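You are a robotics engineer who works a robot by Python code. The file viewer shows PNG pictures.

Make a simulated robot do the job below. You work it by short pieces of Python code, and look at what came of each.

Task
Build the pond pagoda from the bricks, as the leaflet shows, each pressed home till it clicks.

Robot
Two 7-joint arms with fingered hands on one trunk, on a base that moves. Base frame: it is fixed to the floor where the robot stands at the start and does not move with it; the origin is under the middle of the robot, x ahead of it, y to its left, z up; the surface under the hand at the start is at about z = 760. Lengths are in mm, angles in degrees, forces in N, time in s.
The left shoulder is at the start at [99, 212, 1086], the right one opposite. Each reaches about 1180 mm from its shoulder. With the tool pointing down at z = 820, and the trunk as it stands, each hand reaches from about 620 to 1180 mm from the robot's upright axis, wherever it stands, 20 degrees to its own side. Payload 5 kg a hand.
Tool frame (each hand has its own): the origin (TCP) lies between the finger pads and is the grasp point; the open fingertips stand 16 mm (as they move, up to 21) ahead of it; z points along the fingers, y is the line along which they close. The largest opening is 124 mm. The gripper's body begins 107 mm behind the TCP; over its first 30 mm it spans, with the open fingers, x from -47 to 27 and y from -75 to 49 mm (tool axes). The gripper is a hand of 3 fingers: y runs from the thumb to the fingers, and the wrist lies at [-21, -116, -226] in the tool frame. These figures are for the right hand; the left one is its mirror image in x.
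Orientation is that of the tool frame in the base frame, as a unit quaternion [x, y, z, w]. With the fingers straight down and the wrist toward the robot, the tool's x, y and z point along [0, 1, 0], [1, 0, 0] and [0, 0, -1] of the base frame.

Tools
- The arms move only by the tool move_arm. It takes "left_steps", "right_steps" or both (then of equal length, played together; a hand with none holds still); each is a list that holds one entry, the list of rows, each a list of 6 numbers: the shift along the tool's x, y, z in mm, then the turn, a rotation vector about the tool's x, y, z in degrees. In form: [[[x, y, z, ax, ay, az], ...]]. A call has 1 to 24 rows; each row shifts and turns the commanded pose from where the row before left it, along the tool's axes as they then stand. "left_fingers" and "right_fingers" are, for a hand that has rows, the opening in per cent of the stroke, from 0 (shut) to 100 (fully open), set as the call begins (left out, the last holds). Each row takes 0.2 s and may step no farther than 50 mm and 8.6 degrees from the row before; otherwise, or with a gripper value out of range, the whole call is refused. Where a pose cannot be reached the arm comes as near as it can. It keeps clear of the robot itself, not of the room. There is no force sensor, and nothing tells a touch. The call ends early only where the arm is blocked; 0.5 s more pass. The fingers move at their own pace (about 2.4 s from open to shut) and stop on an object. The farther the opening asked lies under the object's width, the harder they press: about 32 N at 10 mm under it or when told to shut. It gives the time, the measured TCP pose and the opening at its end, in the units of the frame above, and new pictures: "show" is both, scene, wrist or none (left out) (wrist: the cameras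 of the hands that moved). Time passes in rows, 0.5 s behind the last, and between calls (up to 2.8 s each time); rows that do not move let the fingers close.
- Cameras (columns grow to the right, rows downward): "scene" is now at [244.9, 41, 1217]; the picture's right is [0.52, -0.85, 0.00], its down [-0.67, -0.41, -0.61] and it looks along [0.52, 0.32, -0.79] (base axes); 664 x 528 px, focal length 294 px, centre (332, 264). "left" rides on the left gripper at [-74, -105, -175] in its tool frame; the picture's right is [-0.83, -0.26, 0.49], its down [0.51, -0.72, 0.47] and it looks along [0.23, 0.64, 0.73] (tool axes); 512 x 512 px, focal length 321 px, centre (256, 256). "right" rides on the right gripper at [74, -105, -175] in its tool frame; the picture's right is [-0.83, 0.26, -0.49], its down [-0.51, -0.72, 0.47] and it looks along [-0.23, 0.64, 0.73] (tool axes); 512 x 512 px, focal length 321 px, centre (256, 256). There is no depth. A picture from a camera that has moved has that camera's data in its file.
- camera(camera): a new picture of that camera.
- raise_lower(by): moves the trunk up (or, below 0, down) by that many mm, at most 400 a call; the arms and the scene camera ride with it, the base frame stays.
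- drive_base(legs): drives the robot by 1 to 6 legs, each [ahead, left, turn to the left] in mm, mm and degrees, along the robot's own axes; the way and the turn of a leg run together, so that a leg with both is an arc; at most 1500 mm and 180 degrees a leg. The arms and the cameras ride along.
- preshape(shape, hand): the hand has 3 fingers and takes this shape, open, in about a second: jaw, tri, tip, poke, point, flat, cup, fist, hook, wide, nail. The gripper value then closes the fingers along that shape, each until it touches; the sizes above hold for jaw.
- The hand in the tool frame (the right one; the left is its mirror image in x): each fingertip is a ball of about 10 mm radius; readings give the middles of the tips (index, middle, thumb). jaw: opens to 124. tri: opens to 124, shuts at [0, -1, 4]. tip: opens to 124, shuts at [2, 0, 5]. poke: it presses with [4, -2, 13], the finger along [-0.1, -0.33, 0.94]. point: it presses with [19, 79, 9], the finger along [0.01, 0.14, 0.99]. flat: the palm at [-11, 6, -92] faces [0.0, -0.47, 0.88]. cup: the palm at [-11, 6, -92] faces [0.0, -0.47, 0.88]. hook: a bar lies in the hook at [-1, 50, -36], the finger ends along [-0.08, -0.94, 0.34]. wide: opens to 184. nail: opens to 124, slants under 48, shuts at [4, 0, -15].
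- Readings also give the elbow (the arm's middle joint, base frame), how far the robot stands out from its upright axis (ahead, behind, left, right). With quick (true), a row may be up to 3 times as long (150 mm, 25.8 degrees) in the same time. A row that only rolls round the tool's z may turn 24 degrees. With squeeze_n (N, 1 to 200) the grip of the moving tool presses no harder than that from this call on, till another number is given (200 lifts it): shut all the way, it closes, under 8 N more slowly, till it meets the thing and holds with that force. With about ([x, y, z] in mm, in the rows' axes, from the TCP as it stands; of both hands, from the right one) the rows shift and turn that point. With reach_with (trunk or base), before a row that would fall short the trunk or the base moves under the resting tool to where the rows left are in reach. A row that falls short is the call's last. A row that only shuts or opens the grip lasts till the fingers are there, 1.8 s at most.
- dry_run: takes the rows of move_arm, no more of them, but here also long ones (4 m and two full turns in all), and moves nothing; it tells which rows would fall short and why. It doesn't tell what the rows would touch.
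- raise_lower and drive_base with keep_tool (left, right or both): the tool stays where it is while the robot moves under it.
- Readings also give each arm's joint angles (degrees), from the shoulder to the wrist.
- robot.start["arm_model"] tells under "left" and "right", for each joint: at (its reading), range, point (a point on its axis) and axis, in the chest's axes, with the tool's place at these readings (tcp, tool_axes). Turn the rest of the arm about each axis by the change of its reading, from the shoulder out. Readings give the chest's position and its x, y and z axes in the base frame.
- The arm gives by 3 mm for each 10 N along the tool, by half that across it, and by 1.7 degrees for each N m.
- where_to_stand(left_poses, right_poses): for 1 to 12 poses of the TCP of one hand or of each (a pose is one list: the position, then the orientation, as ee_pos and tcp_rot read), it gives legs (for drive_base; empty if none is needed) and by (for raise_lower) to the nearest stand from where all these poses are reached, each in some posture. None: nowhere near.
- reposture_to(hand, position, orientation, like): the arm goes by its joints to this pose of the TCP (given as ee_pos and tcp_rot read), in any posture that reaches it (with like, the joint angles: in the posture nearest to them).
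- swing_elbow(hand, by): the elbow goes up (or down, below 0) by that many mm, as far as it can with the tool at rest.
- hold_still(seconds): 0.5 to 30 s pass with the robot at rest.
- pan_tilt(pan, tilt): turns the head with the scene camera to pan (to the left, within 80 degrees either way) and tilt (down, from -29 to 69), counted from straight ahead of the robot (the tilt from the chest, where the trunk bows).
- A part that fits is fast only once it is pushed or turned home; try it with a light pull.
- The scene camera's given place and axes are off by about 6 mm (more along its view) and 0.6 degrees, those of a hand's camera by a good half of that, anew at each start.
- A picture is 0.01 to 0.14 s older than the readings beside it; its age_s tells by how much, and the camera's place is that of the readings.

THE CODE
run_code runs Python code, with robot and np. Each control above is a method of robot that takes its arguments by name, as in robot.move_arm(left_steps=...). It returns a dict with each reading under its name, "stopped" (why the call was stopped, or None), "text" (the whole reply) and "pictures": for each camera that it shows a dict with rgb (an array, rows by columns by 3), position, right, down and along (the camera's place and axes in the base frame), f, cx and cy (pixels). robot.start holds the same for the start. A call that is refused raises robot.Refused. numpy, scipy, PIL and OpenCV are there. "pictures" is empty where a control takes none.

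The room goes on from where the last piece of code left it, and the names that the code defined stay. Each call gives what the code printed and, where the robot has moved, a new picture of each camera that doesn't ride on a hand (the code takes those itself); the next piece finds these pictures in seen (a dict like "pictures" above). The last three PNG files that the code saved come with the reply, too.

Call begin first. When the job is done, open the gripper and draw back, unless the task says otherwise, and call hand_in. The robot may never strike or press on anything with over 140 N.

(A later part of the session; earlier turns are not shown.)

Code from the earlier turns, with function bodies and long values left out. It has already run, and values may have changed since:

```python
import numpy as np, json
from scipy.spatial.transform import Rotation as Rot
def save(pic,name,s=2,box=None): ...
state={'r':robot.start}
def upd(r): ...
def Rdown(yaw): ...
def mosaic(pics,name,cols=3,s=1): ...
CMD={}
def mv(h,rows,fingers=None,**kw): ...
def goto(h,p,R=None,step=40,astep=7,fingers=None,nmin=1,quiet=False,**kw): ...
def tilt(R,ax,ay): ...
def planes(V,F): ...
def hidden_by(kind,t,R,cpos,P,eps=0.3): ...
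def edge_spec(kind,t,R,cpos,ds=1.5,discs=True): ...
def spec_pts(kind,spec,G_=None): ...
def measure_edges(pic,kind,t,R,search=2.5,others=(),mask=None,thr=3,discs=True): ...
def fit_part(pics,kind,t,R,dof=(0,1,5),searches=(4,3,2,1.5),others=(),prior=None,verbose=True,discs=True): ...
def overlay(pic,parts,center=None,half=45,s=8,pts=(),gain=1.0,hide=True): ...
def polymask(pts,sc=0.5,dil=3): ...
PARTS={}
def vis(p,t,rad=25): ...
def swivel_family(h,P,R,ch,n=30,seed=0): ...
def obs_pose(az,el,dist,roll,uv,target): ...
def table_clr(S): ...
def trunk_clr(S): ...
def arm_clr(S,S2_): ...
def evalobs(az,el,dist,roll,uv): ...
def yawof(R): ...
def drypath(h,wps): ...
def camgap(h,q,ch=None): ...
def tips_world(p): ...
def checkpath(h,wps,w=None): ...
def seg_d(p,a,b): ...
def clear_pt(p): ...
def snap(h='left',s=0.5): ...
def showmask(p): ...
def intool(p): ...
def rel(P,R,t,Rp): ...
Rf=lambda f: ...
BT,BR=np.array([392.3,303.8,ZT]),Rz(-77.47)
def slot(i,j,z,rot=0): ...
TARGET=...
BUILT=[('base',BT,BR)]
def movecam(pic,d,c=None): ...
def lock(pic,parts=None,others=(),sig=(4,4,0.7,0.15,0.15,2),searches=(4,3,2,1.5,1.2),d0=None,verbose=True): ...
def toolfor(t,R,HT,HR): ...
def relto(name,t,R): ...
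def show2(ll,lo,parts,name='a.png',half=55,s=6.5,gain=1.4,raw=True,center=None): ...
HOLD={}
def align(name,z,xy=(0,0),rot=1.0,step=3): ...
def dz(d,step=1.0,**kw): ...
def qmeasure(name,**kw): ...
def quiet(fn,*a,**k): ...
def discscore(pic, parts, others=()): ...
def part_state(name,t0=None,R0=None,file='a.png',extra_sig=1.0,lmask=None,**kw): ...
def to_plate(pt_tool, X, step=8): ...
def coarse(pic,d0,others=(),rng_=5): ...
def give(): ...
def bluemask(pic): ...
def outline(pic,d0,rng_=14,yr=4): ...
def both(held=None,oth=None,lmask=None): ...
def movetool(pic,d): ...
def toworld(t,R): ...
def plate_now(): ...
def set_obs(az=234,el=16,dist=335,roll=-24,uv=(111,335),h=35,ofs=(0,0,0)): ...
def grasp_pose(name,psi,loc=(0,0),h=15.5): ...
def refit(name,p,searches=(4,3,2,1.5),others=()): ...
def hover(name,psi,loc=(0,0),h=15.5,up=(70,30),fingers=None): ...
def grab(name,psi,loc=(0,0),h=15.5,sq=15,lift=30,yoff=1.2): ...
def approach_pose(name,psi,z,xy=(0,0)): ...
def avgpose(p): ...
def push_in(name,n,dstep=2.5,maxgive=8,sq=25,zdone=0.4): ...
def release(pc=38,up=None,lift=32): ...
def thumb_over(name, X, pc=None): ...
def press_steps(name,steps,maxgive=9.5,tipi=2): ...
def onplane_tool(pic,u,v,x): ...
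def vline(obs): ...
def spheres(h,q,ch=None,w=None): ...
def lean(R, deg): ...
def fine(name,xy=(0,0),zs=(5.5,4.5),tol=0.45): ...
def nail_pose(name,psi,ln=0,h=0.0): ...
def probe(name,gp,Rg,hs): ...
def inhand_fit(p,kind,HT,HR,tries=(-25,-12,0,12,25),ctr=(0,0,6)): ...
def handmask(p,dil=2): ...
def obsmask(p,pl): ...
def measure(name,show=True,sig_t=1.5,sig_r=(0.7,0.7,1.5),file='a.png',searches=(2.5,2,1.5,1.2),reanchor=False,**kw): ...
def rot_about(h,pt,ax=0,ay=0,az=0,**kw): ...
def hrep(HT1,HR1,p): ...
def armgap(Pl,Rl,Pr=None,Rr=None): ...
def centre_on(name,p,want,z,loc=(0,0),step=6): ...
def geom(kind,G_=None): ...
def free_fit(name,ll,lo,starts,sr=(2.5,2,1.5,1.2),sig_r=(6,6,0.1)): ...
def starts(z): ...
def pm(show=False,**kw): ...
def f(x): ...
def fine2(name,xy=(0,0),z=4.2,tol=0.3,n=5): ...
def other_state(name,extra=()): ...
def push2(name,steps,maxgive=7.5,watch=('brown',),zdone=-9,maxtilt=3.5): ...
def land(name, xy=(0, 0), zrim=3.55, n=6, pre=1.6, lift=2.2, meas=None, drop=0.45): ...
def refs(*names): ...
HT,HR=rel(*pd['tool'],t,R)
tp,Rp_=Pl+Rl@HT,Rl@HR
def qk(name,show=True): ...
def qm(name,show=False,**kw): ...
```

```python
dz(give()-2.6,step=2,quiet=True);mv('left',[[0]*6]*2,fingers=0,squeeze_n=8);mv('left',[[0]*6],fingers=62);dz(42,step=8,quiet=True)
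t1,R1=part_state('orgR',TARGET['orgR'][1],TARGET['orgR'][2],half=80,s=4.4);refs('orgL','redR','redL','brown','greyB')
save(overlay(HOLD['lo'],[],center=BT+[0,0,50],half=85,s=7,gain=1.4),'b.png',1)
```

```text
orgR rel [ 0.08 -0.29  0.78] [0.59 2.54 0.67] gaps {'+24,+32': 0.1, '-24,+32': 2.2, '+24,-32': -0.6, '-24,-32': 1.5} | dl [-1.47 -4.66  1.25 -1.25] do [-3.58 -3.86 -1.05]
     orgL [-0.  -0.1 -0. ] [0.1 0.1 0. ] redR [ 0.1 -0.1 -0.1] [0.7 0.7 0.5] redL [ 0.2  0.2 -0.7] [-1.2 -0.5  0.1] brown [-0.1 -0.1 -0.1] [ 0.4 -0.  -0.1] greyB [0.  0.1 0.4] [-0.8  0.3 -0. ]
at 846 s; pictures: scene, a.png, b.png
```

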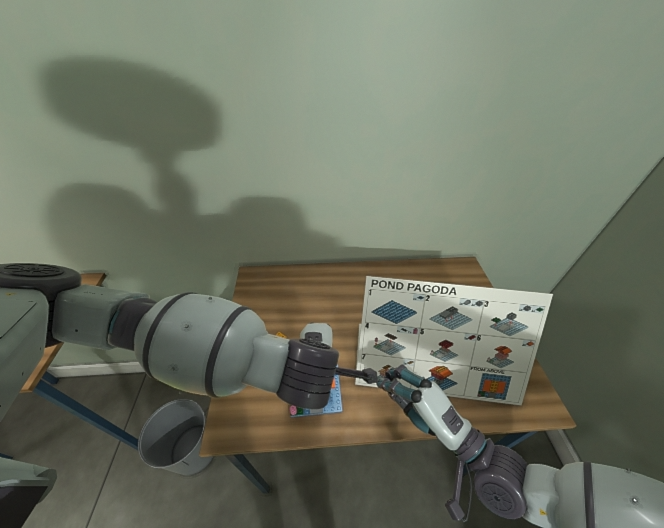

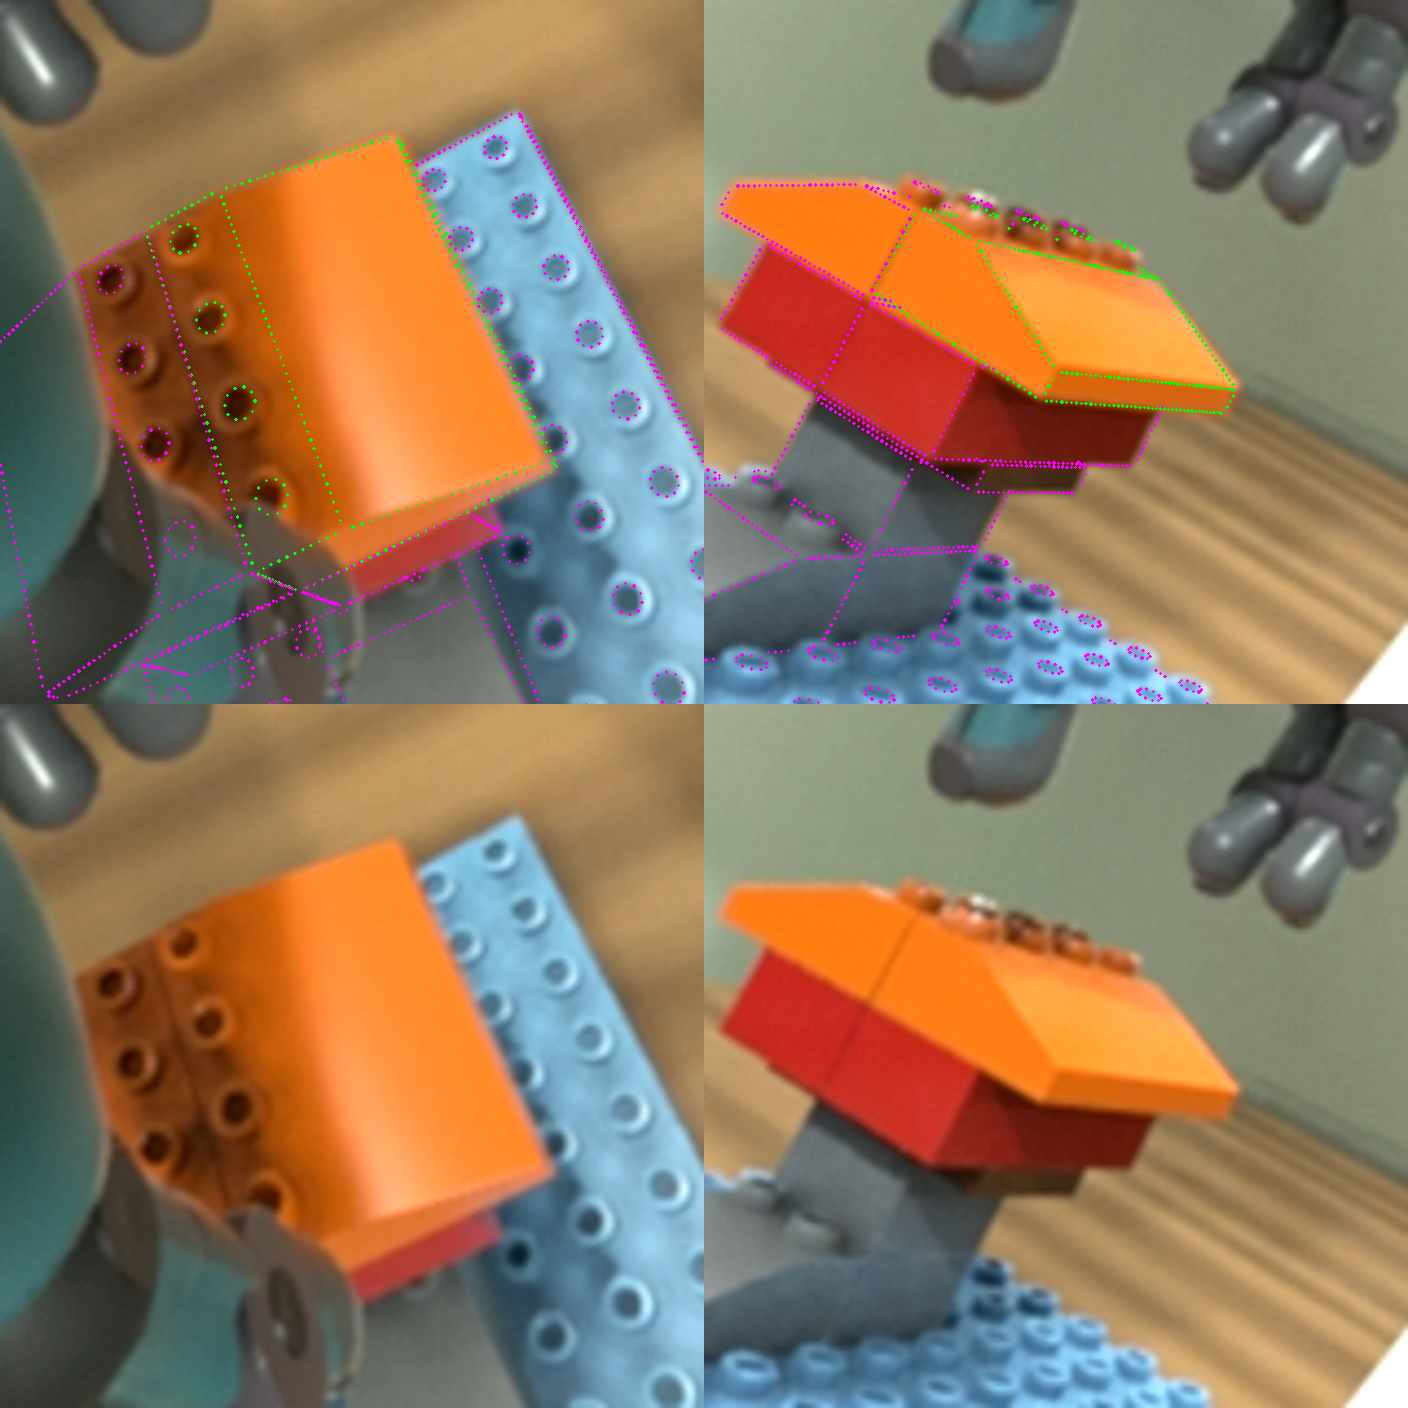

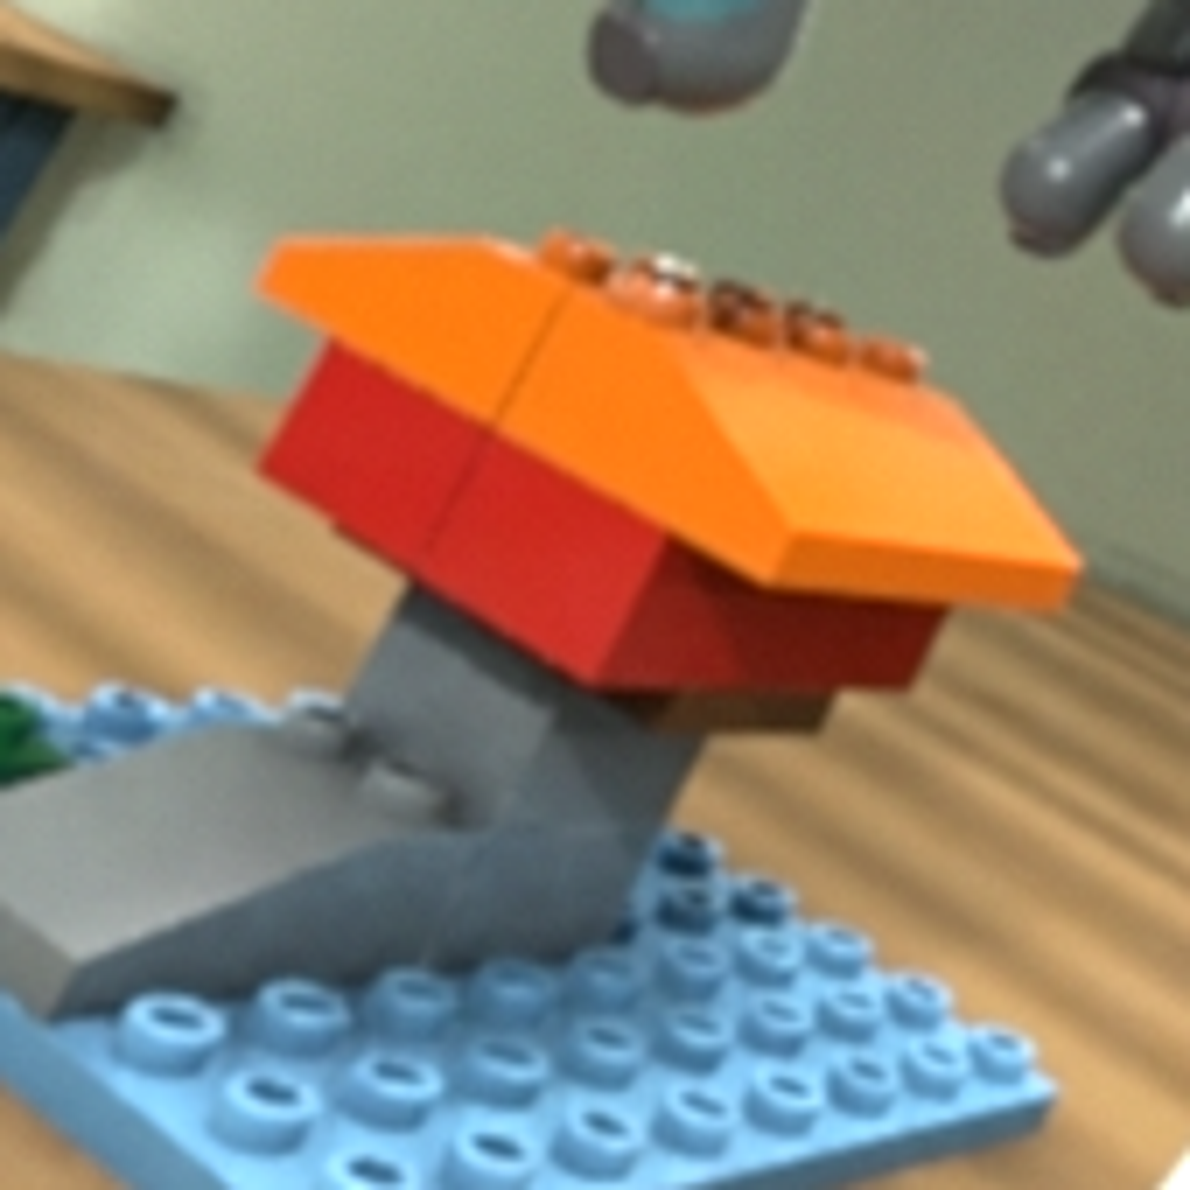

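```python
BUILT.append(TARGET['orgR']);state['w']=50
gp,Rg=nail_pose('yel',-116,0,0);print(gp,yawof(Rg)-90)
W=[((440,370,925),Rdown(-10)),((520,440,915),Rdown(-70)),(gp+[5,10,135],Rg),(gp+[0,0,40],Rg),(gp,Rg)]
checkpath('left',W)
for w_ in W[:3]: goto('left',*w_,step=22,astep=7)
upd(robot.preshape(shape='nail',hand='left'));mv('left',[[0]*6],fingers=35)
goto('left',gp+[0,0,40],Rg,step=14);p=snap();refit('yel',p);print(state['r']['left_width'],p['tips'].tolist())
gp,Rg=nail_pose('yel',-116,0,0);goto('left',gp+[0,0,14],Rg,step=8);p2=snap();refit('yel',p2)
mosaic([overlay(q,[PARTS['yel']],half=75,s=4.5,gain=1.4,pts=tips_world(q)) for q in (p,p2)],'a.png',2)
```

```text
[507.67 446.92 758.8 ] -115.88906648200933
[440. 370. 925.] ok True q [  77.   62. -101.  136.   22.  -67.   81.] clr [ 89. 317. 129.] elbow [ 218.  824. 1267.] camgap (0, 999)
[520. 440. 915.] ok True q [  98.   63. -119.  110.  103.  -29.  -38.] clr [129. 246. 152.] elbow [ 226.  832. 1352.] camgap (0, 999)
[513. 457. 894.] ok True q [  91.   56. -110.   97.  124.  -59.  -93.] clr [150. 167. 131.] elbow [ 272.  798. 1318.] camgap (57, 92)
[508. 447. 799.] ok True q [  83.   51. -111.   90.  123.  -54.  -98.] clr [154. 168.  36.] elbow [ 291.  772. 1271.] camgap (55, 93)
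[508. 447. 759.] ok True q [  80.   49. -111.   86.  124.  -52. -101.] clr [155. 174.  -4.] elbow [ 297.  760. 1248.] camgap (45, 98)
left cmd [440. 370. 925.] meas-cmd [-1.8 -0.4  2.9] aerr [-0.1  0.1 -0.1] w 75.7 q [  77   62 -101  136   22  -67   81] clr [128. 318. 165.]
left cmd [520. 440. 915.] meas-cmd [0.2 0.2 2.2] aerr [-0.2 -0.2  0.1] w 75.7 q [  98   64 -118  111  102  -30  -37] clr [154. 247. 154.]
left cmd [512.7 456.9 893.8] meas-cmd [-1.2 -0.   2. ] aerr [-0.2  0.2 -0.2] w 75.7 q [  90   56 -109   97  123  -60  -93] clr [163. 166. 135.]
left cmd [507.7 446.9 798.8] meas-cmd [-1.8 -0.   2.6] aerr [-0.1  0.1 -0.1] w 43.2 q [  82   52 -110   91  123  -54  -98] clr [154. 174.  37.]
p24 t [506.23 450.32 761.5 ] ypr [-115.91    0.      0.  ] n 194 mad 0.15
   moved [1.28 1.41] -0.02
43.2 [[-3.1, 30.8, -15.2], [12.8, -3.8, -56.8], [-2.8, -33.4, -16.7]]
left cmd [508.9 448.3 772.8] meas-cmd [-1.  -0.1  1.6] aerr [-0.1  0.1 -0.1] w 43.2 q [  81   50 -110   88  124  -53 -100] clr [158. 172.  12.]
p24 t [506.45 450.17 761.5 ] ypr [-116.05    0.      0.  ] n 169 mad 0.16
   moved [ 0.21 -0.15] -0.14
at 859 s; pictures: scene, a.png
```

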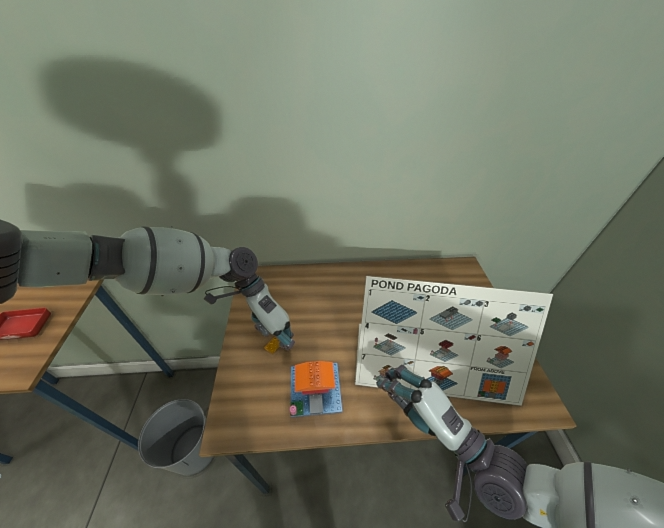

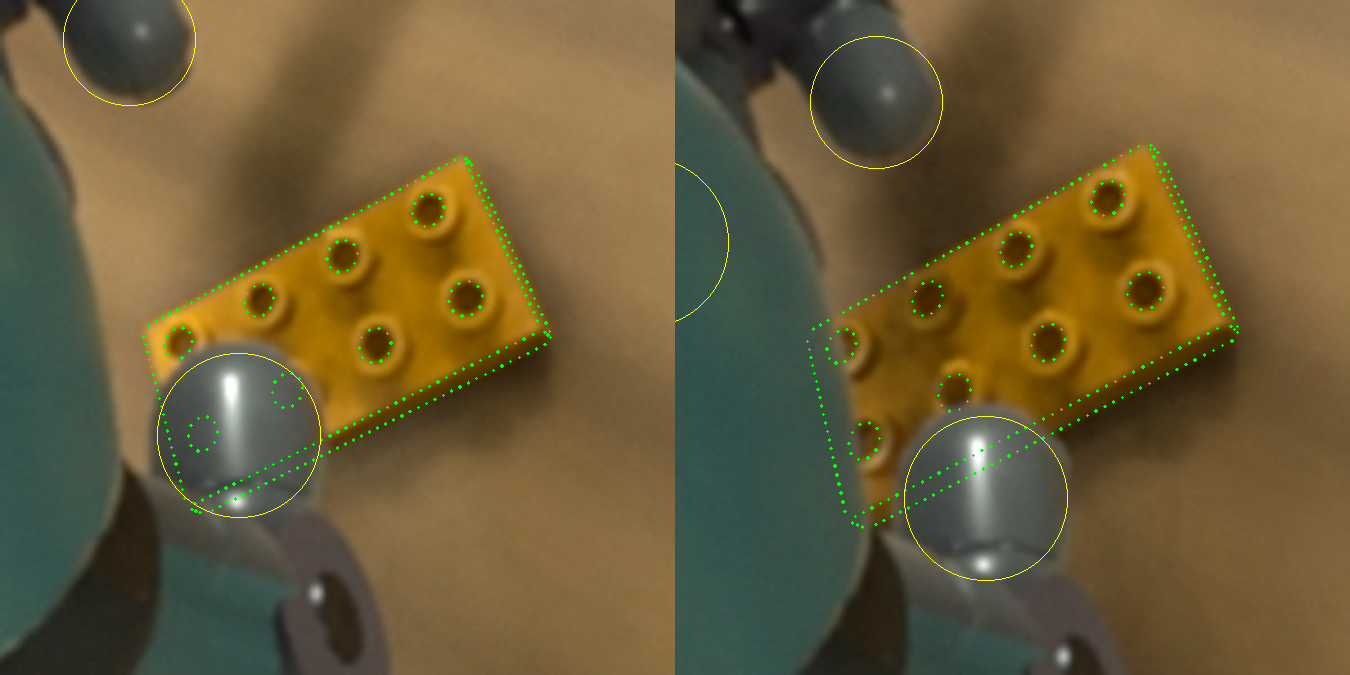

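```python
gp,Rg=nail_pose('yel',-116,0,0)
p=probe('yel',gp,Rg,[4,-2,-4.5,-6,-7.4])
mv('left',[[0]*6],fingers=0,squeeze_n=8);mv('left',[[0]*6]*2);state['loaded']=True;pd=snap();state['loaded']=False;print('width',state['r']['left_width'],pd['tips'].tolist())
refit('yel',pd,searches=(4,3,2,1.5));k,t,R=PARTS['yel'];HT,HR=rel(*pd['tool'],t,R);print('in hand',HT)
dz(24,step=6,quiet=True);p1=snap();print('width',state['r']['left_width'],p1['tips'].tolist())
HOLD.update(t=HT,R=HR,kind=k)
HT1,HR1=inhand_fit(p1,'p24',np.array([-2.6,-2.3,-5.0]),HR,tries=(-30,-22,-15,-8,0,8,15,22,30));hrep(HT1,HR1,p1)
mosaic([overlay(intool(pd),[(k,HT,HR)],half=75,s=4.7,gain=1.4),overlay(intool(p1),[(k,HT1,HR1)],half=75,s=4.7,gain=1.4)],'a.png',2)
```

```text
4 ee [-2.1 -0.4  2.4] cam [-1.7  1.1  1.2] apparent shift [ 0.58 -1.06  0.  ] [[-3.1, 30.8, -15.2], [-2.8, -33.4, -16.7]]
-2 ee [-0.2  0.6  3.1] cam [-0.8 -0.6  3.4] apparent shift [ 0.25 -1.06  0.  ] [[-3.1, 30.8, -15.2], [-2.8, -33.4, -16.7]]
-4.5 ee [-0.9  0.2  3.4] cam [-1.6 -0.7  2.2] apparent shift [ 0.25 -0.82  0.  ] [[-3.1, 30.8, -15.2], [-2.8, -33.4, -16.7]]
-6 ee [-1.1  0.6  3.8] cam [-1.8 -0.7  1.4] apparent shift [ 0.22 -0.64  0.  ] [[-2.5, 32.0, -14.7], [-2.8, -33.4, -16.7]]
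-7.4 ee [-1.2  0.4  5.1] cam [-2.  -1.   2.7] apparent shift [ 0.01 -1.67  0.  ] [[-3.1, 31.5, -14.9], [-2.8, -33.4, -16.7]]
width 25.9 [[-4.9, 21.8, -14.7], [12.5, -4.4, -64.9], [-3.6, -23.4, -16.8]]
p24 t [505.93 450.19 761.5 ] ypr [-116.81    0.      0.  ] n 131 mad 0.13
   moved [-0.51  0.02] -0.77
in hand [-3.14 -1.74 -7.16]
width 22.8 [[-4.7, 20.7, -14.1], [12.9, -2.6, -70.8], [-3.3, -25.2, -16.4]]
t [-2.29 -2.61 -4.26] rot vs start [ 1.19 12.57 -0.81] lowest corner 12.3
at 871 s; pictures: scene, a.png
```

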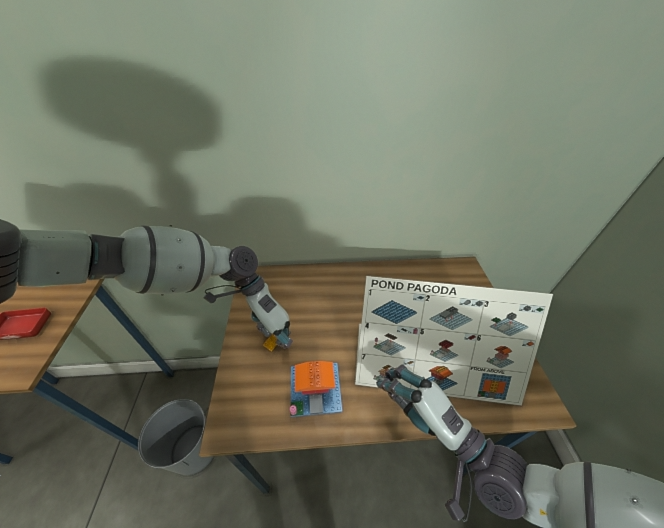

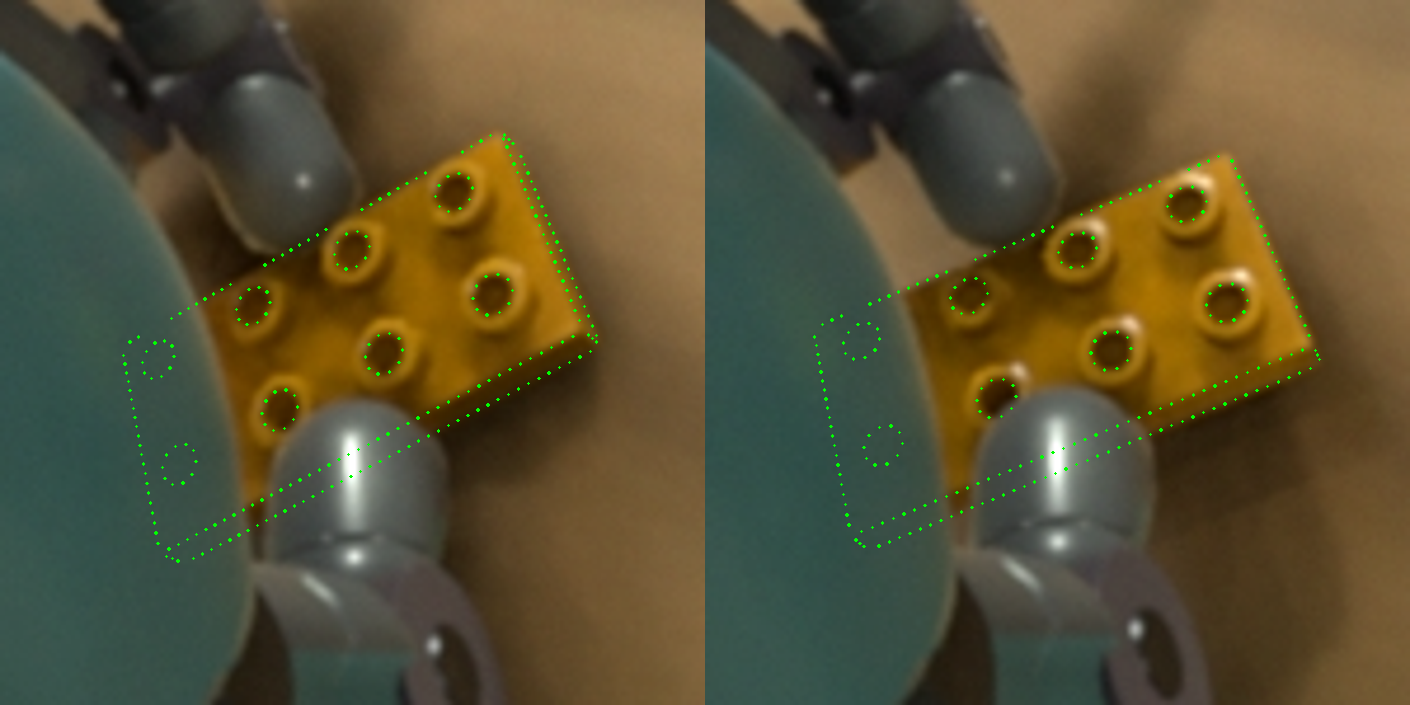

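```python
HOLD.update(t=HT1,R=HR1);state['w']=30
P,Rt=approach_pose('yel',-77.5,14);HOLD['Ra']=None;print(P,Rt)
kw=dict(az=234,el=8,dist=345,roll=-24,uv=(108,330),h=85)
Pr,Rr=obs_pose(kw['az'],kw['el'],kw['dist'],kw['roll'],kw['uv'],plate_now()+[0,0,kw['h']])
set_obs(**kw)
p2=snap();HT2,HR2=inhand_fit(p2,'p24',HOLD['t'],HOLD['R'],tries=(-8,0,8));print(HT2,np.degrees(Rot.from_matrix(HR2@HOLD['R'].T).as_rotvec()),state['r']['left_width'])
W=[(np.r_[CMD['left'][0][:2],890],CMD['left'][1]),(P+[45,60,20],Rt),(P+[0,0,12],Rt),(P,Rt),(P-[0,0,14],Rt)]
checkpath('left',W);print(armgap(P-[0,0,14],Rt))
```

```text
[395.59 306.18 860.5 ] [[ 0.95  0.24 -0.2 ]
 [ 0.23 -0.97 -0.07]
 [-0.22  0.02 -0.98]]
[378. 145. 904.] ok True q [  35.   62.  -87.  117. -118.  -44.  160.] clr [ 94. 483.  72.] elbow [  94. -409. 1141.] camgap (0, 999)
right cmd [378.3 145.3 904.4] meas-cmd [-0.6 -0.6 -0.4] aerr [0.  0.1 0.1] w 0.0 q [  35   62  -87  117 -118  -44  160] clr [ 99. 484.  78.]
[-2.21 -2.47 -4.07] [-0.08  0.13 -0.06] 22.8
[509. 448. 890.] ok True q [  90.   56. -110.   97.  123.  -59.  -92.] clr [159. 172.  27.] elbow [ 274.  795. 1314.] camgap (56, 92)
[441. 366. 881.] ok True q [  93.   58. -119.  112.  114.  -31.  -43.] clr [ 88. 183. 115.] elbow [ 259.  808. 1324.] camgap (53, 94)
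[396. 306. 873.] ok True q [  96.   52. -126.  118.  100.  -23.  -25.] clr [ 57. 286. 107.] elbow [ 295.  781. 1332.] camgap (0, 999)
[396. 306. 861.] ok True q [  94.   52. -126.  117.  100.  -22.  -26.] clr [ 52. 326.  95.] elbow [ 297.  778. 1325.] camgap (0, 999)
[396. 306. 847.] ok True q [  93.   51. -126.  116.  100.  -21.  -27.] clr [ 47. 326.  81.] elbow [ 300.  774. 1317.] camgap (0, 999)
(101, array([433., 249., 885.]), array([396., 139., 948.]))
at 872 s; pictures: scene
```

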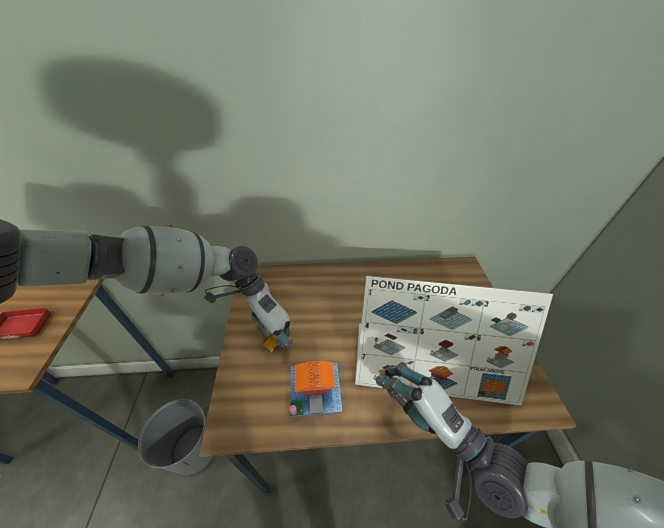

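```python
goto('left',*W[0],step=12,quiet=True);goto('left',*W[1],step=12,astep=3.5,quiet=True);goto('left',*W[2],step=10,quiet=True)
p=snap();HT3,HR3=inhand_fit(p,'p24',HOLD['t'],HOLD['R'],tries=(-8,0,8));print(HT3,np.degrees(Rot.from_matrix(HR3@HOLD['R'].T).as_rotvec()),state['r']['left_width'])
HOLD.update(t=HT3,R=HR3);P,Rt=approach_pose('yel',-77.5,14);HOLD['Ra']=None
goto('left',P,Rt,step=6,astep=2)
t1,R1=qmeasure('yel',sig_t=2,sig_r=(3,3,3),searches=(3.5,2.5,2,1.5,1.2),reanchor=True,half=75,s=4.7);refs('orgL','orgR')
```

```text
[-1.54 -2.86 -3.59] [-0.23  1.31  1.92] 22.4
left cmd [395.1 305.9 861.3] meas-cmd [-2.2  1.3  2.1] aerr [-0.   0.2  0. ] w 22.4 q [  94   53 -125  118   99  -23  -23] clr [ 54. 328.  97.]
  pred [-1.5  -1.98 16.42] [-0.08  0.02 -0.12]  FIT [-1.5  -2.78 16.26] [-0.43  0.39  2.57] w 22.0 | plate [-2.32 -2.59 -1.17]
     orgL [ 0.2 -0.1 -0.3] [-0.2 -0.3 -0. ] orgR [-0.2 -0.1  0.5] [1.1 2.4 0.3]
at 881 s; pictures: scene, a.png
```

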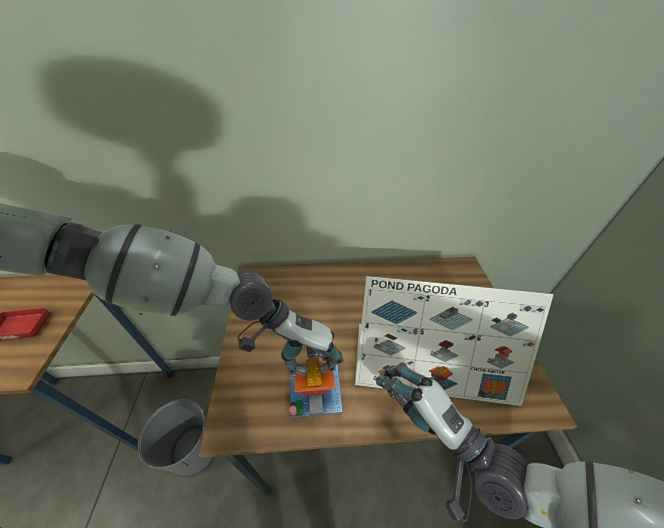

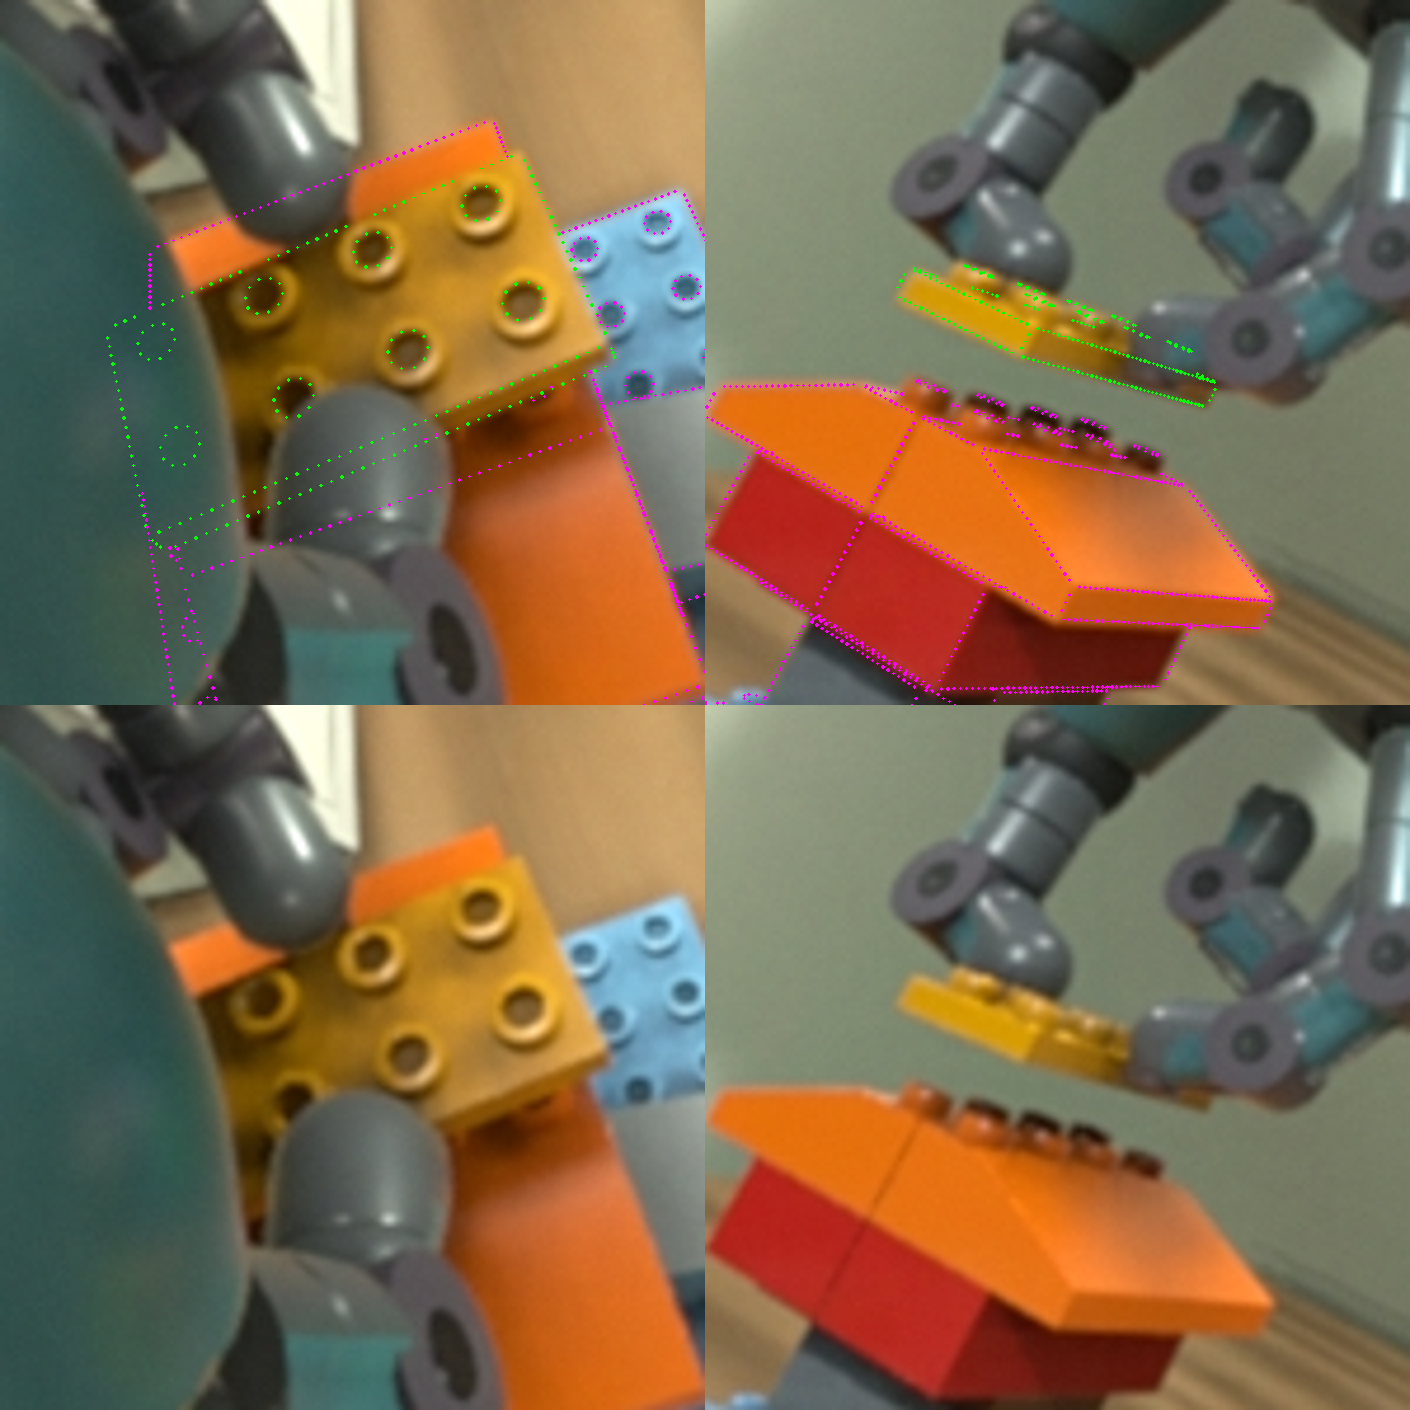

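```python
def qm(name,show=False,**kw): return qmeasure(name,sig_t=1.5,sig_r=(1.5,1.5,2.5),reanchor=True,show=show,half=75,s=4.7,searches=(3,2.5,2,1.5,1.2),**kw)
align('yel',6.5,xy=(0.1,0),rot=0.8,step=4);qm('yel')
align('yel',4.6,xy=(0.1,0),rot=0.7,step=1.5);qm('yel',True);refs('orgL')
e,a=relto('yel',HOLD['wt'],HOLD['wR'])
if np.abs(e[:2]-[0.1,0]).max()>0.4 or abs(a[2])>0.8:
    align('yel',4.3,xy=np.array([0.1,0])+0.25*e[:2],rot=0.7,step=1.5);qm('yel',True);refs('orgL')
```

```text
left cmd [398.1 304.9 851.5] meas-cmd [-1.1  1.7  3. ] aerr [ 0.  -0.1 -0. ] w 22.0 q [  92   52 -123  116  101  -24  -28] clr [ 49. 324.  87.]
  pred [ 0.16 -0.01  6.8 ] [ 0.03 -0.15  0.58]  FIT [0.58 0.08 6.43] [ 0.67 -1.32  0.72] w 22.0 | plate [-2.59 -2.86 -1.22]
left cmd [397.8 305.4 849.7] meas-cmd [-1.9  0.5  3.9] aerr [ 0.1 -0.1 -0.3] w 22.4 q [  92   52 -123  116  102  -25  -27] clr [ 47. 321.  85.]
  pred [0.3  0.75 5.2 ] [ 0.19 -0.12  0.17]  FIT [0.24 1.21 5.34] [-0.17 -0.52 -1.82] w 22.4 | plate [-3.38 -3.82 -1.2 ]
     orgL [ 0.1 -0.1 -0.3] [-0.3 -0.  -0.2]
left cmd [397.  305.3 848.6] meas-cmd [-1.3  0.2  3.3] aerr [ 0.1  0.  -0.1] w 22.4 q [  93   51 -124  116   99  -24  -24] clr [ 46. 323.  85.]
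  pred [0.22 0.08 4.25] [-0.12 -0.02 -0.56]  FIT [0.23 0.04 4.25] [-0.41 -0.14 -0.75] w 22.4 | plate [-4.3  -5.01 -1.29]
     orgL [-0.2 -0.2 -0.5] [-0.6  0.6  0. ]
at 885 s; pictures: scene, a.png
```

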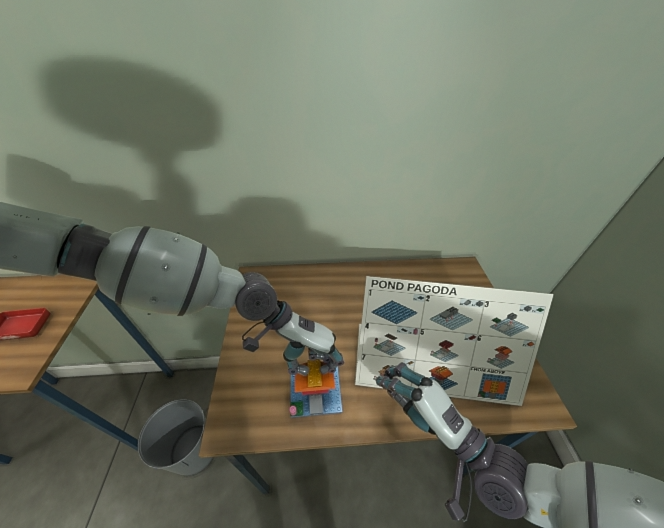

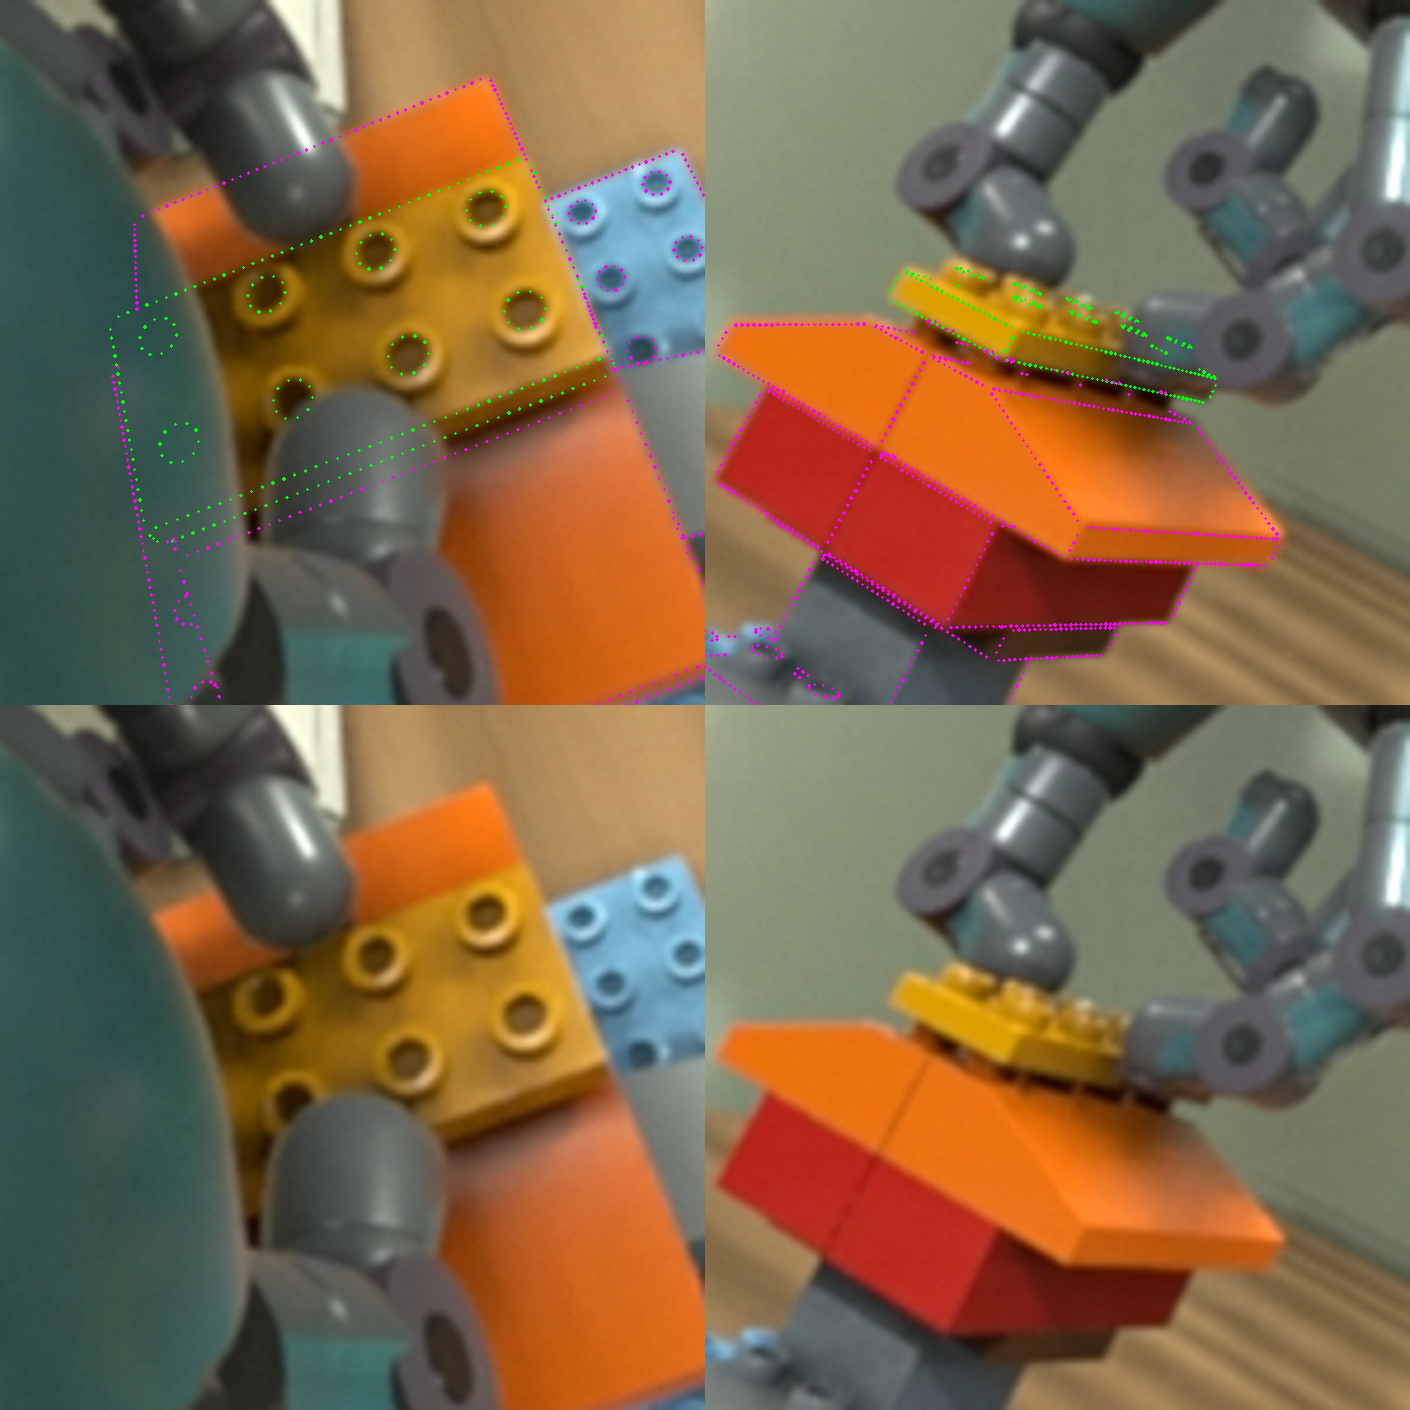

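```python
state['loaded']=True
for d in (1.5,1.5,1.3):
    dz(-d,step=1,quiet=True);t1,R1=qm('yel',True);print('  give',round(give(),1),HOLD['ll']['tips'][[0,2]].tolist())
state['loaded']=False
```

```text
pred [-0.49 -0.07  3.59] [-0.4  -0.13 -0.37]  FIT [-0.24  0.03  3.49] [-0.17 -0.1  -0.42] w 22.4 | plate [-3.5  -4.29 -1.08]
  give 4.3 [[-4.7, 20.7, -14.1], [-3.0, -24.7, -16.6]]
  pred [-0.26  0.03  3.18] [-0.14 -0.12 -0.41]  FIT [-0.    0.09  2.95] [ 0.27 -0.1  -0.28] w 22.7 | plate [-1.87 -2.1  -0.9 ]
  give 5.5 [[-4.7, 20.7, -14.1], [-3.0, -24.7, -16.6]]
  pred [-0.11  0.11  2.66] [ 0.3  -0.19 -0.3 ]  FIT [-0.    0.09  2.78] [ 0.18 -0.13 -0.3 ] w 23.0 | plate [-2.06 -2.25 -0.92]
  give 6.7 [[-4.7, 20.7, -14.1], [-3.0, -24.7, -16.6]]
at 889 s; pictures: scene, a.png
```

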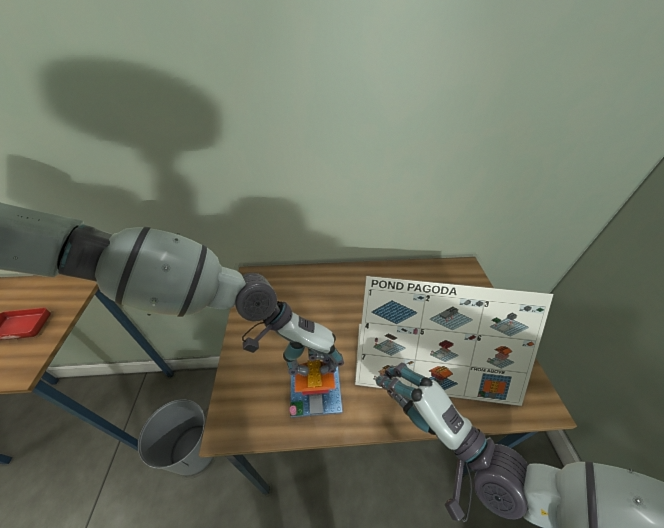

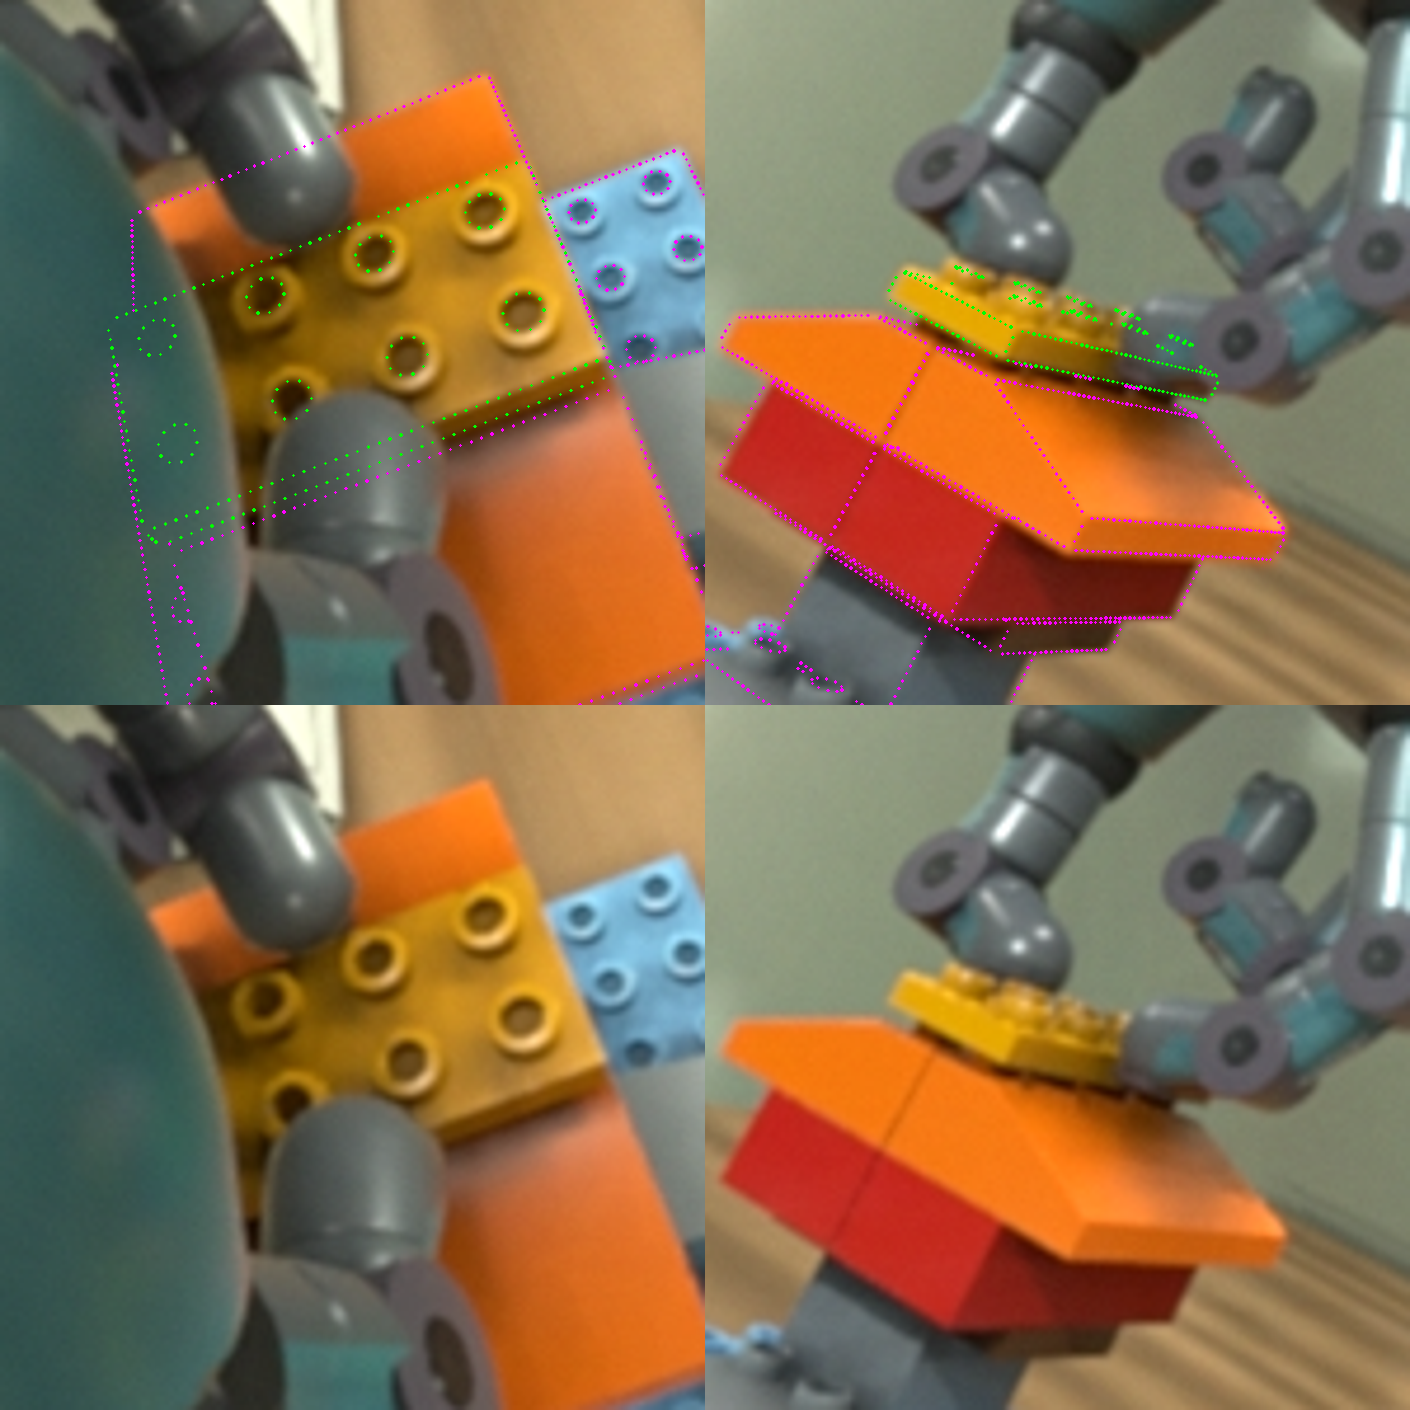

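```python
release(pc=38,up=2.8,lift=45)
t1,R1=part_state('yel',HOLD['wt'],HOLD['wR'],half=75,s=4.7)
upd(robot.preshape(shape='tri',hand='left'));mv('left',[[0]*6],fingers=55,squeeze_n=25)
state['w']=68
Rp=tilt(Rdown(12.5+1.2),-5,0);tipT=np.array(state['r']['left_fingertips'][2])
X=TARGET['yel'][1]+[0,0,6.4+2.8+11.9];Xw,_=toworld(X,np.eye(3));Pp=Xw+[0,0,16]-Rp@tipT
print(Pp,CMD['left'][0],tipT)
W=[(CMD['left'][0]+[0,10,15],CMD['left'][1]),(Pp+[-15,15,18],Rdown(-30)),(Pp+[0,0,12],Rp),(Pp,Rp),(Pp-[0,0,20],Rp)]
checkpath('left',W);print(armgap(Pp-[0,0,20],Rp))
```

```text
yel rel [-0.07  0.05  2.38] [-0.19 -0.15 -0.15] gaps {'+16,-32': 2.5, '+16,+32': 2.3, '-16,-32': 2.4, '-16,+32': 2.2} | dl [-2.08 -3.48  1.23 -0.99] do [-1.84 -1.84 -1.  ]
[438.1  317.37 895.64] [397.   305.3  892.11] [  0.6 -45.4   3.5]
[397. 315. 907.] ok True q [  97.   55. -123.  120.  102.  -28.  -24.] clr [ 55. 324. 127.] elbow [ 279.  793. 1343.] camgap (0, 999)
[423. 332. 914.] ok True q [  83.   60. -110.  135.   24.  -53.   68.] clr [ 60. 335. 141.] elbow [ 237.  815. 1286.] camgap (0, 999)
[438. 317. 908.] ok True q [  71.   47. -101.  135.   14.  -95.  107.] clr [ 82. 329. 146.] elbow [ 292.  742. 1201.] camgap (0, 999)
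[438. 317. 896.] ok True q [  71.   46. -102.  134.   13.  -94.  108.] clr [ 97. 329. 134.] elbow [ 290.  741. 1196.] camgap (0, 999)
[438. 317. 876.] ok True q [  69.   46. -103.  132.   11.  -93.  108.] clr [ 95. 329. 114.] elbow [ 288.  738. 1188.] camgap (0, 999)
(59, array([ 339.,  217., 1041.]), array([365., 140., 977.]))
at 895 s; pictures: scene, a.png
```

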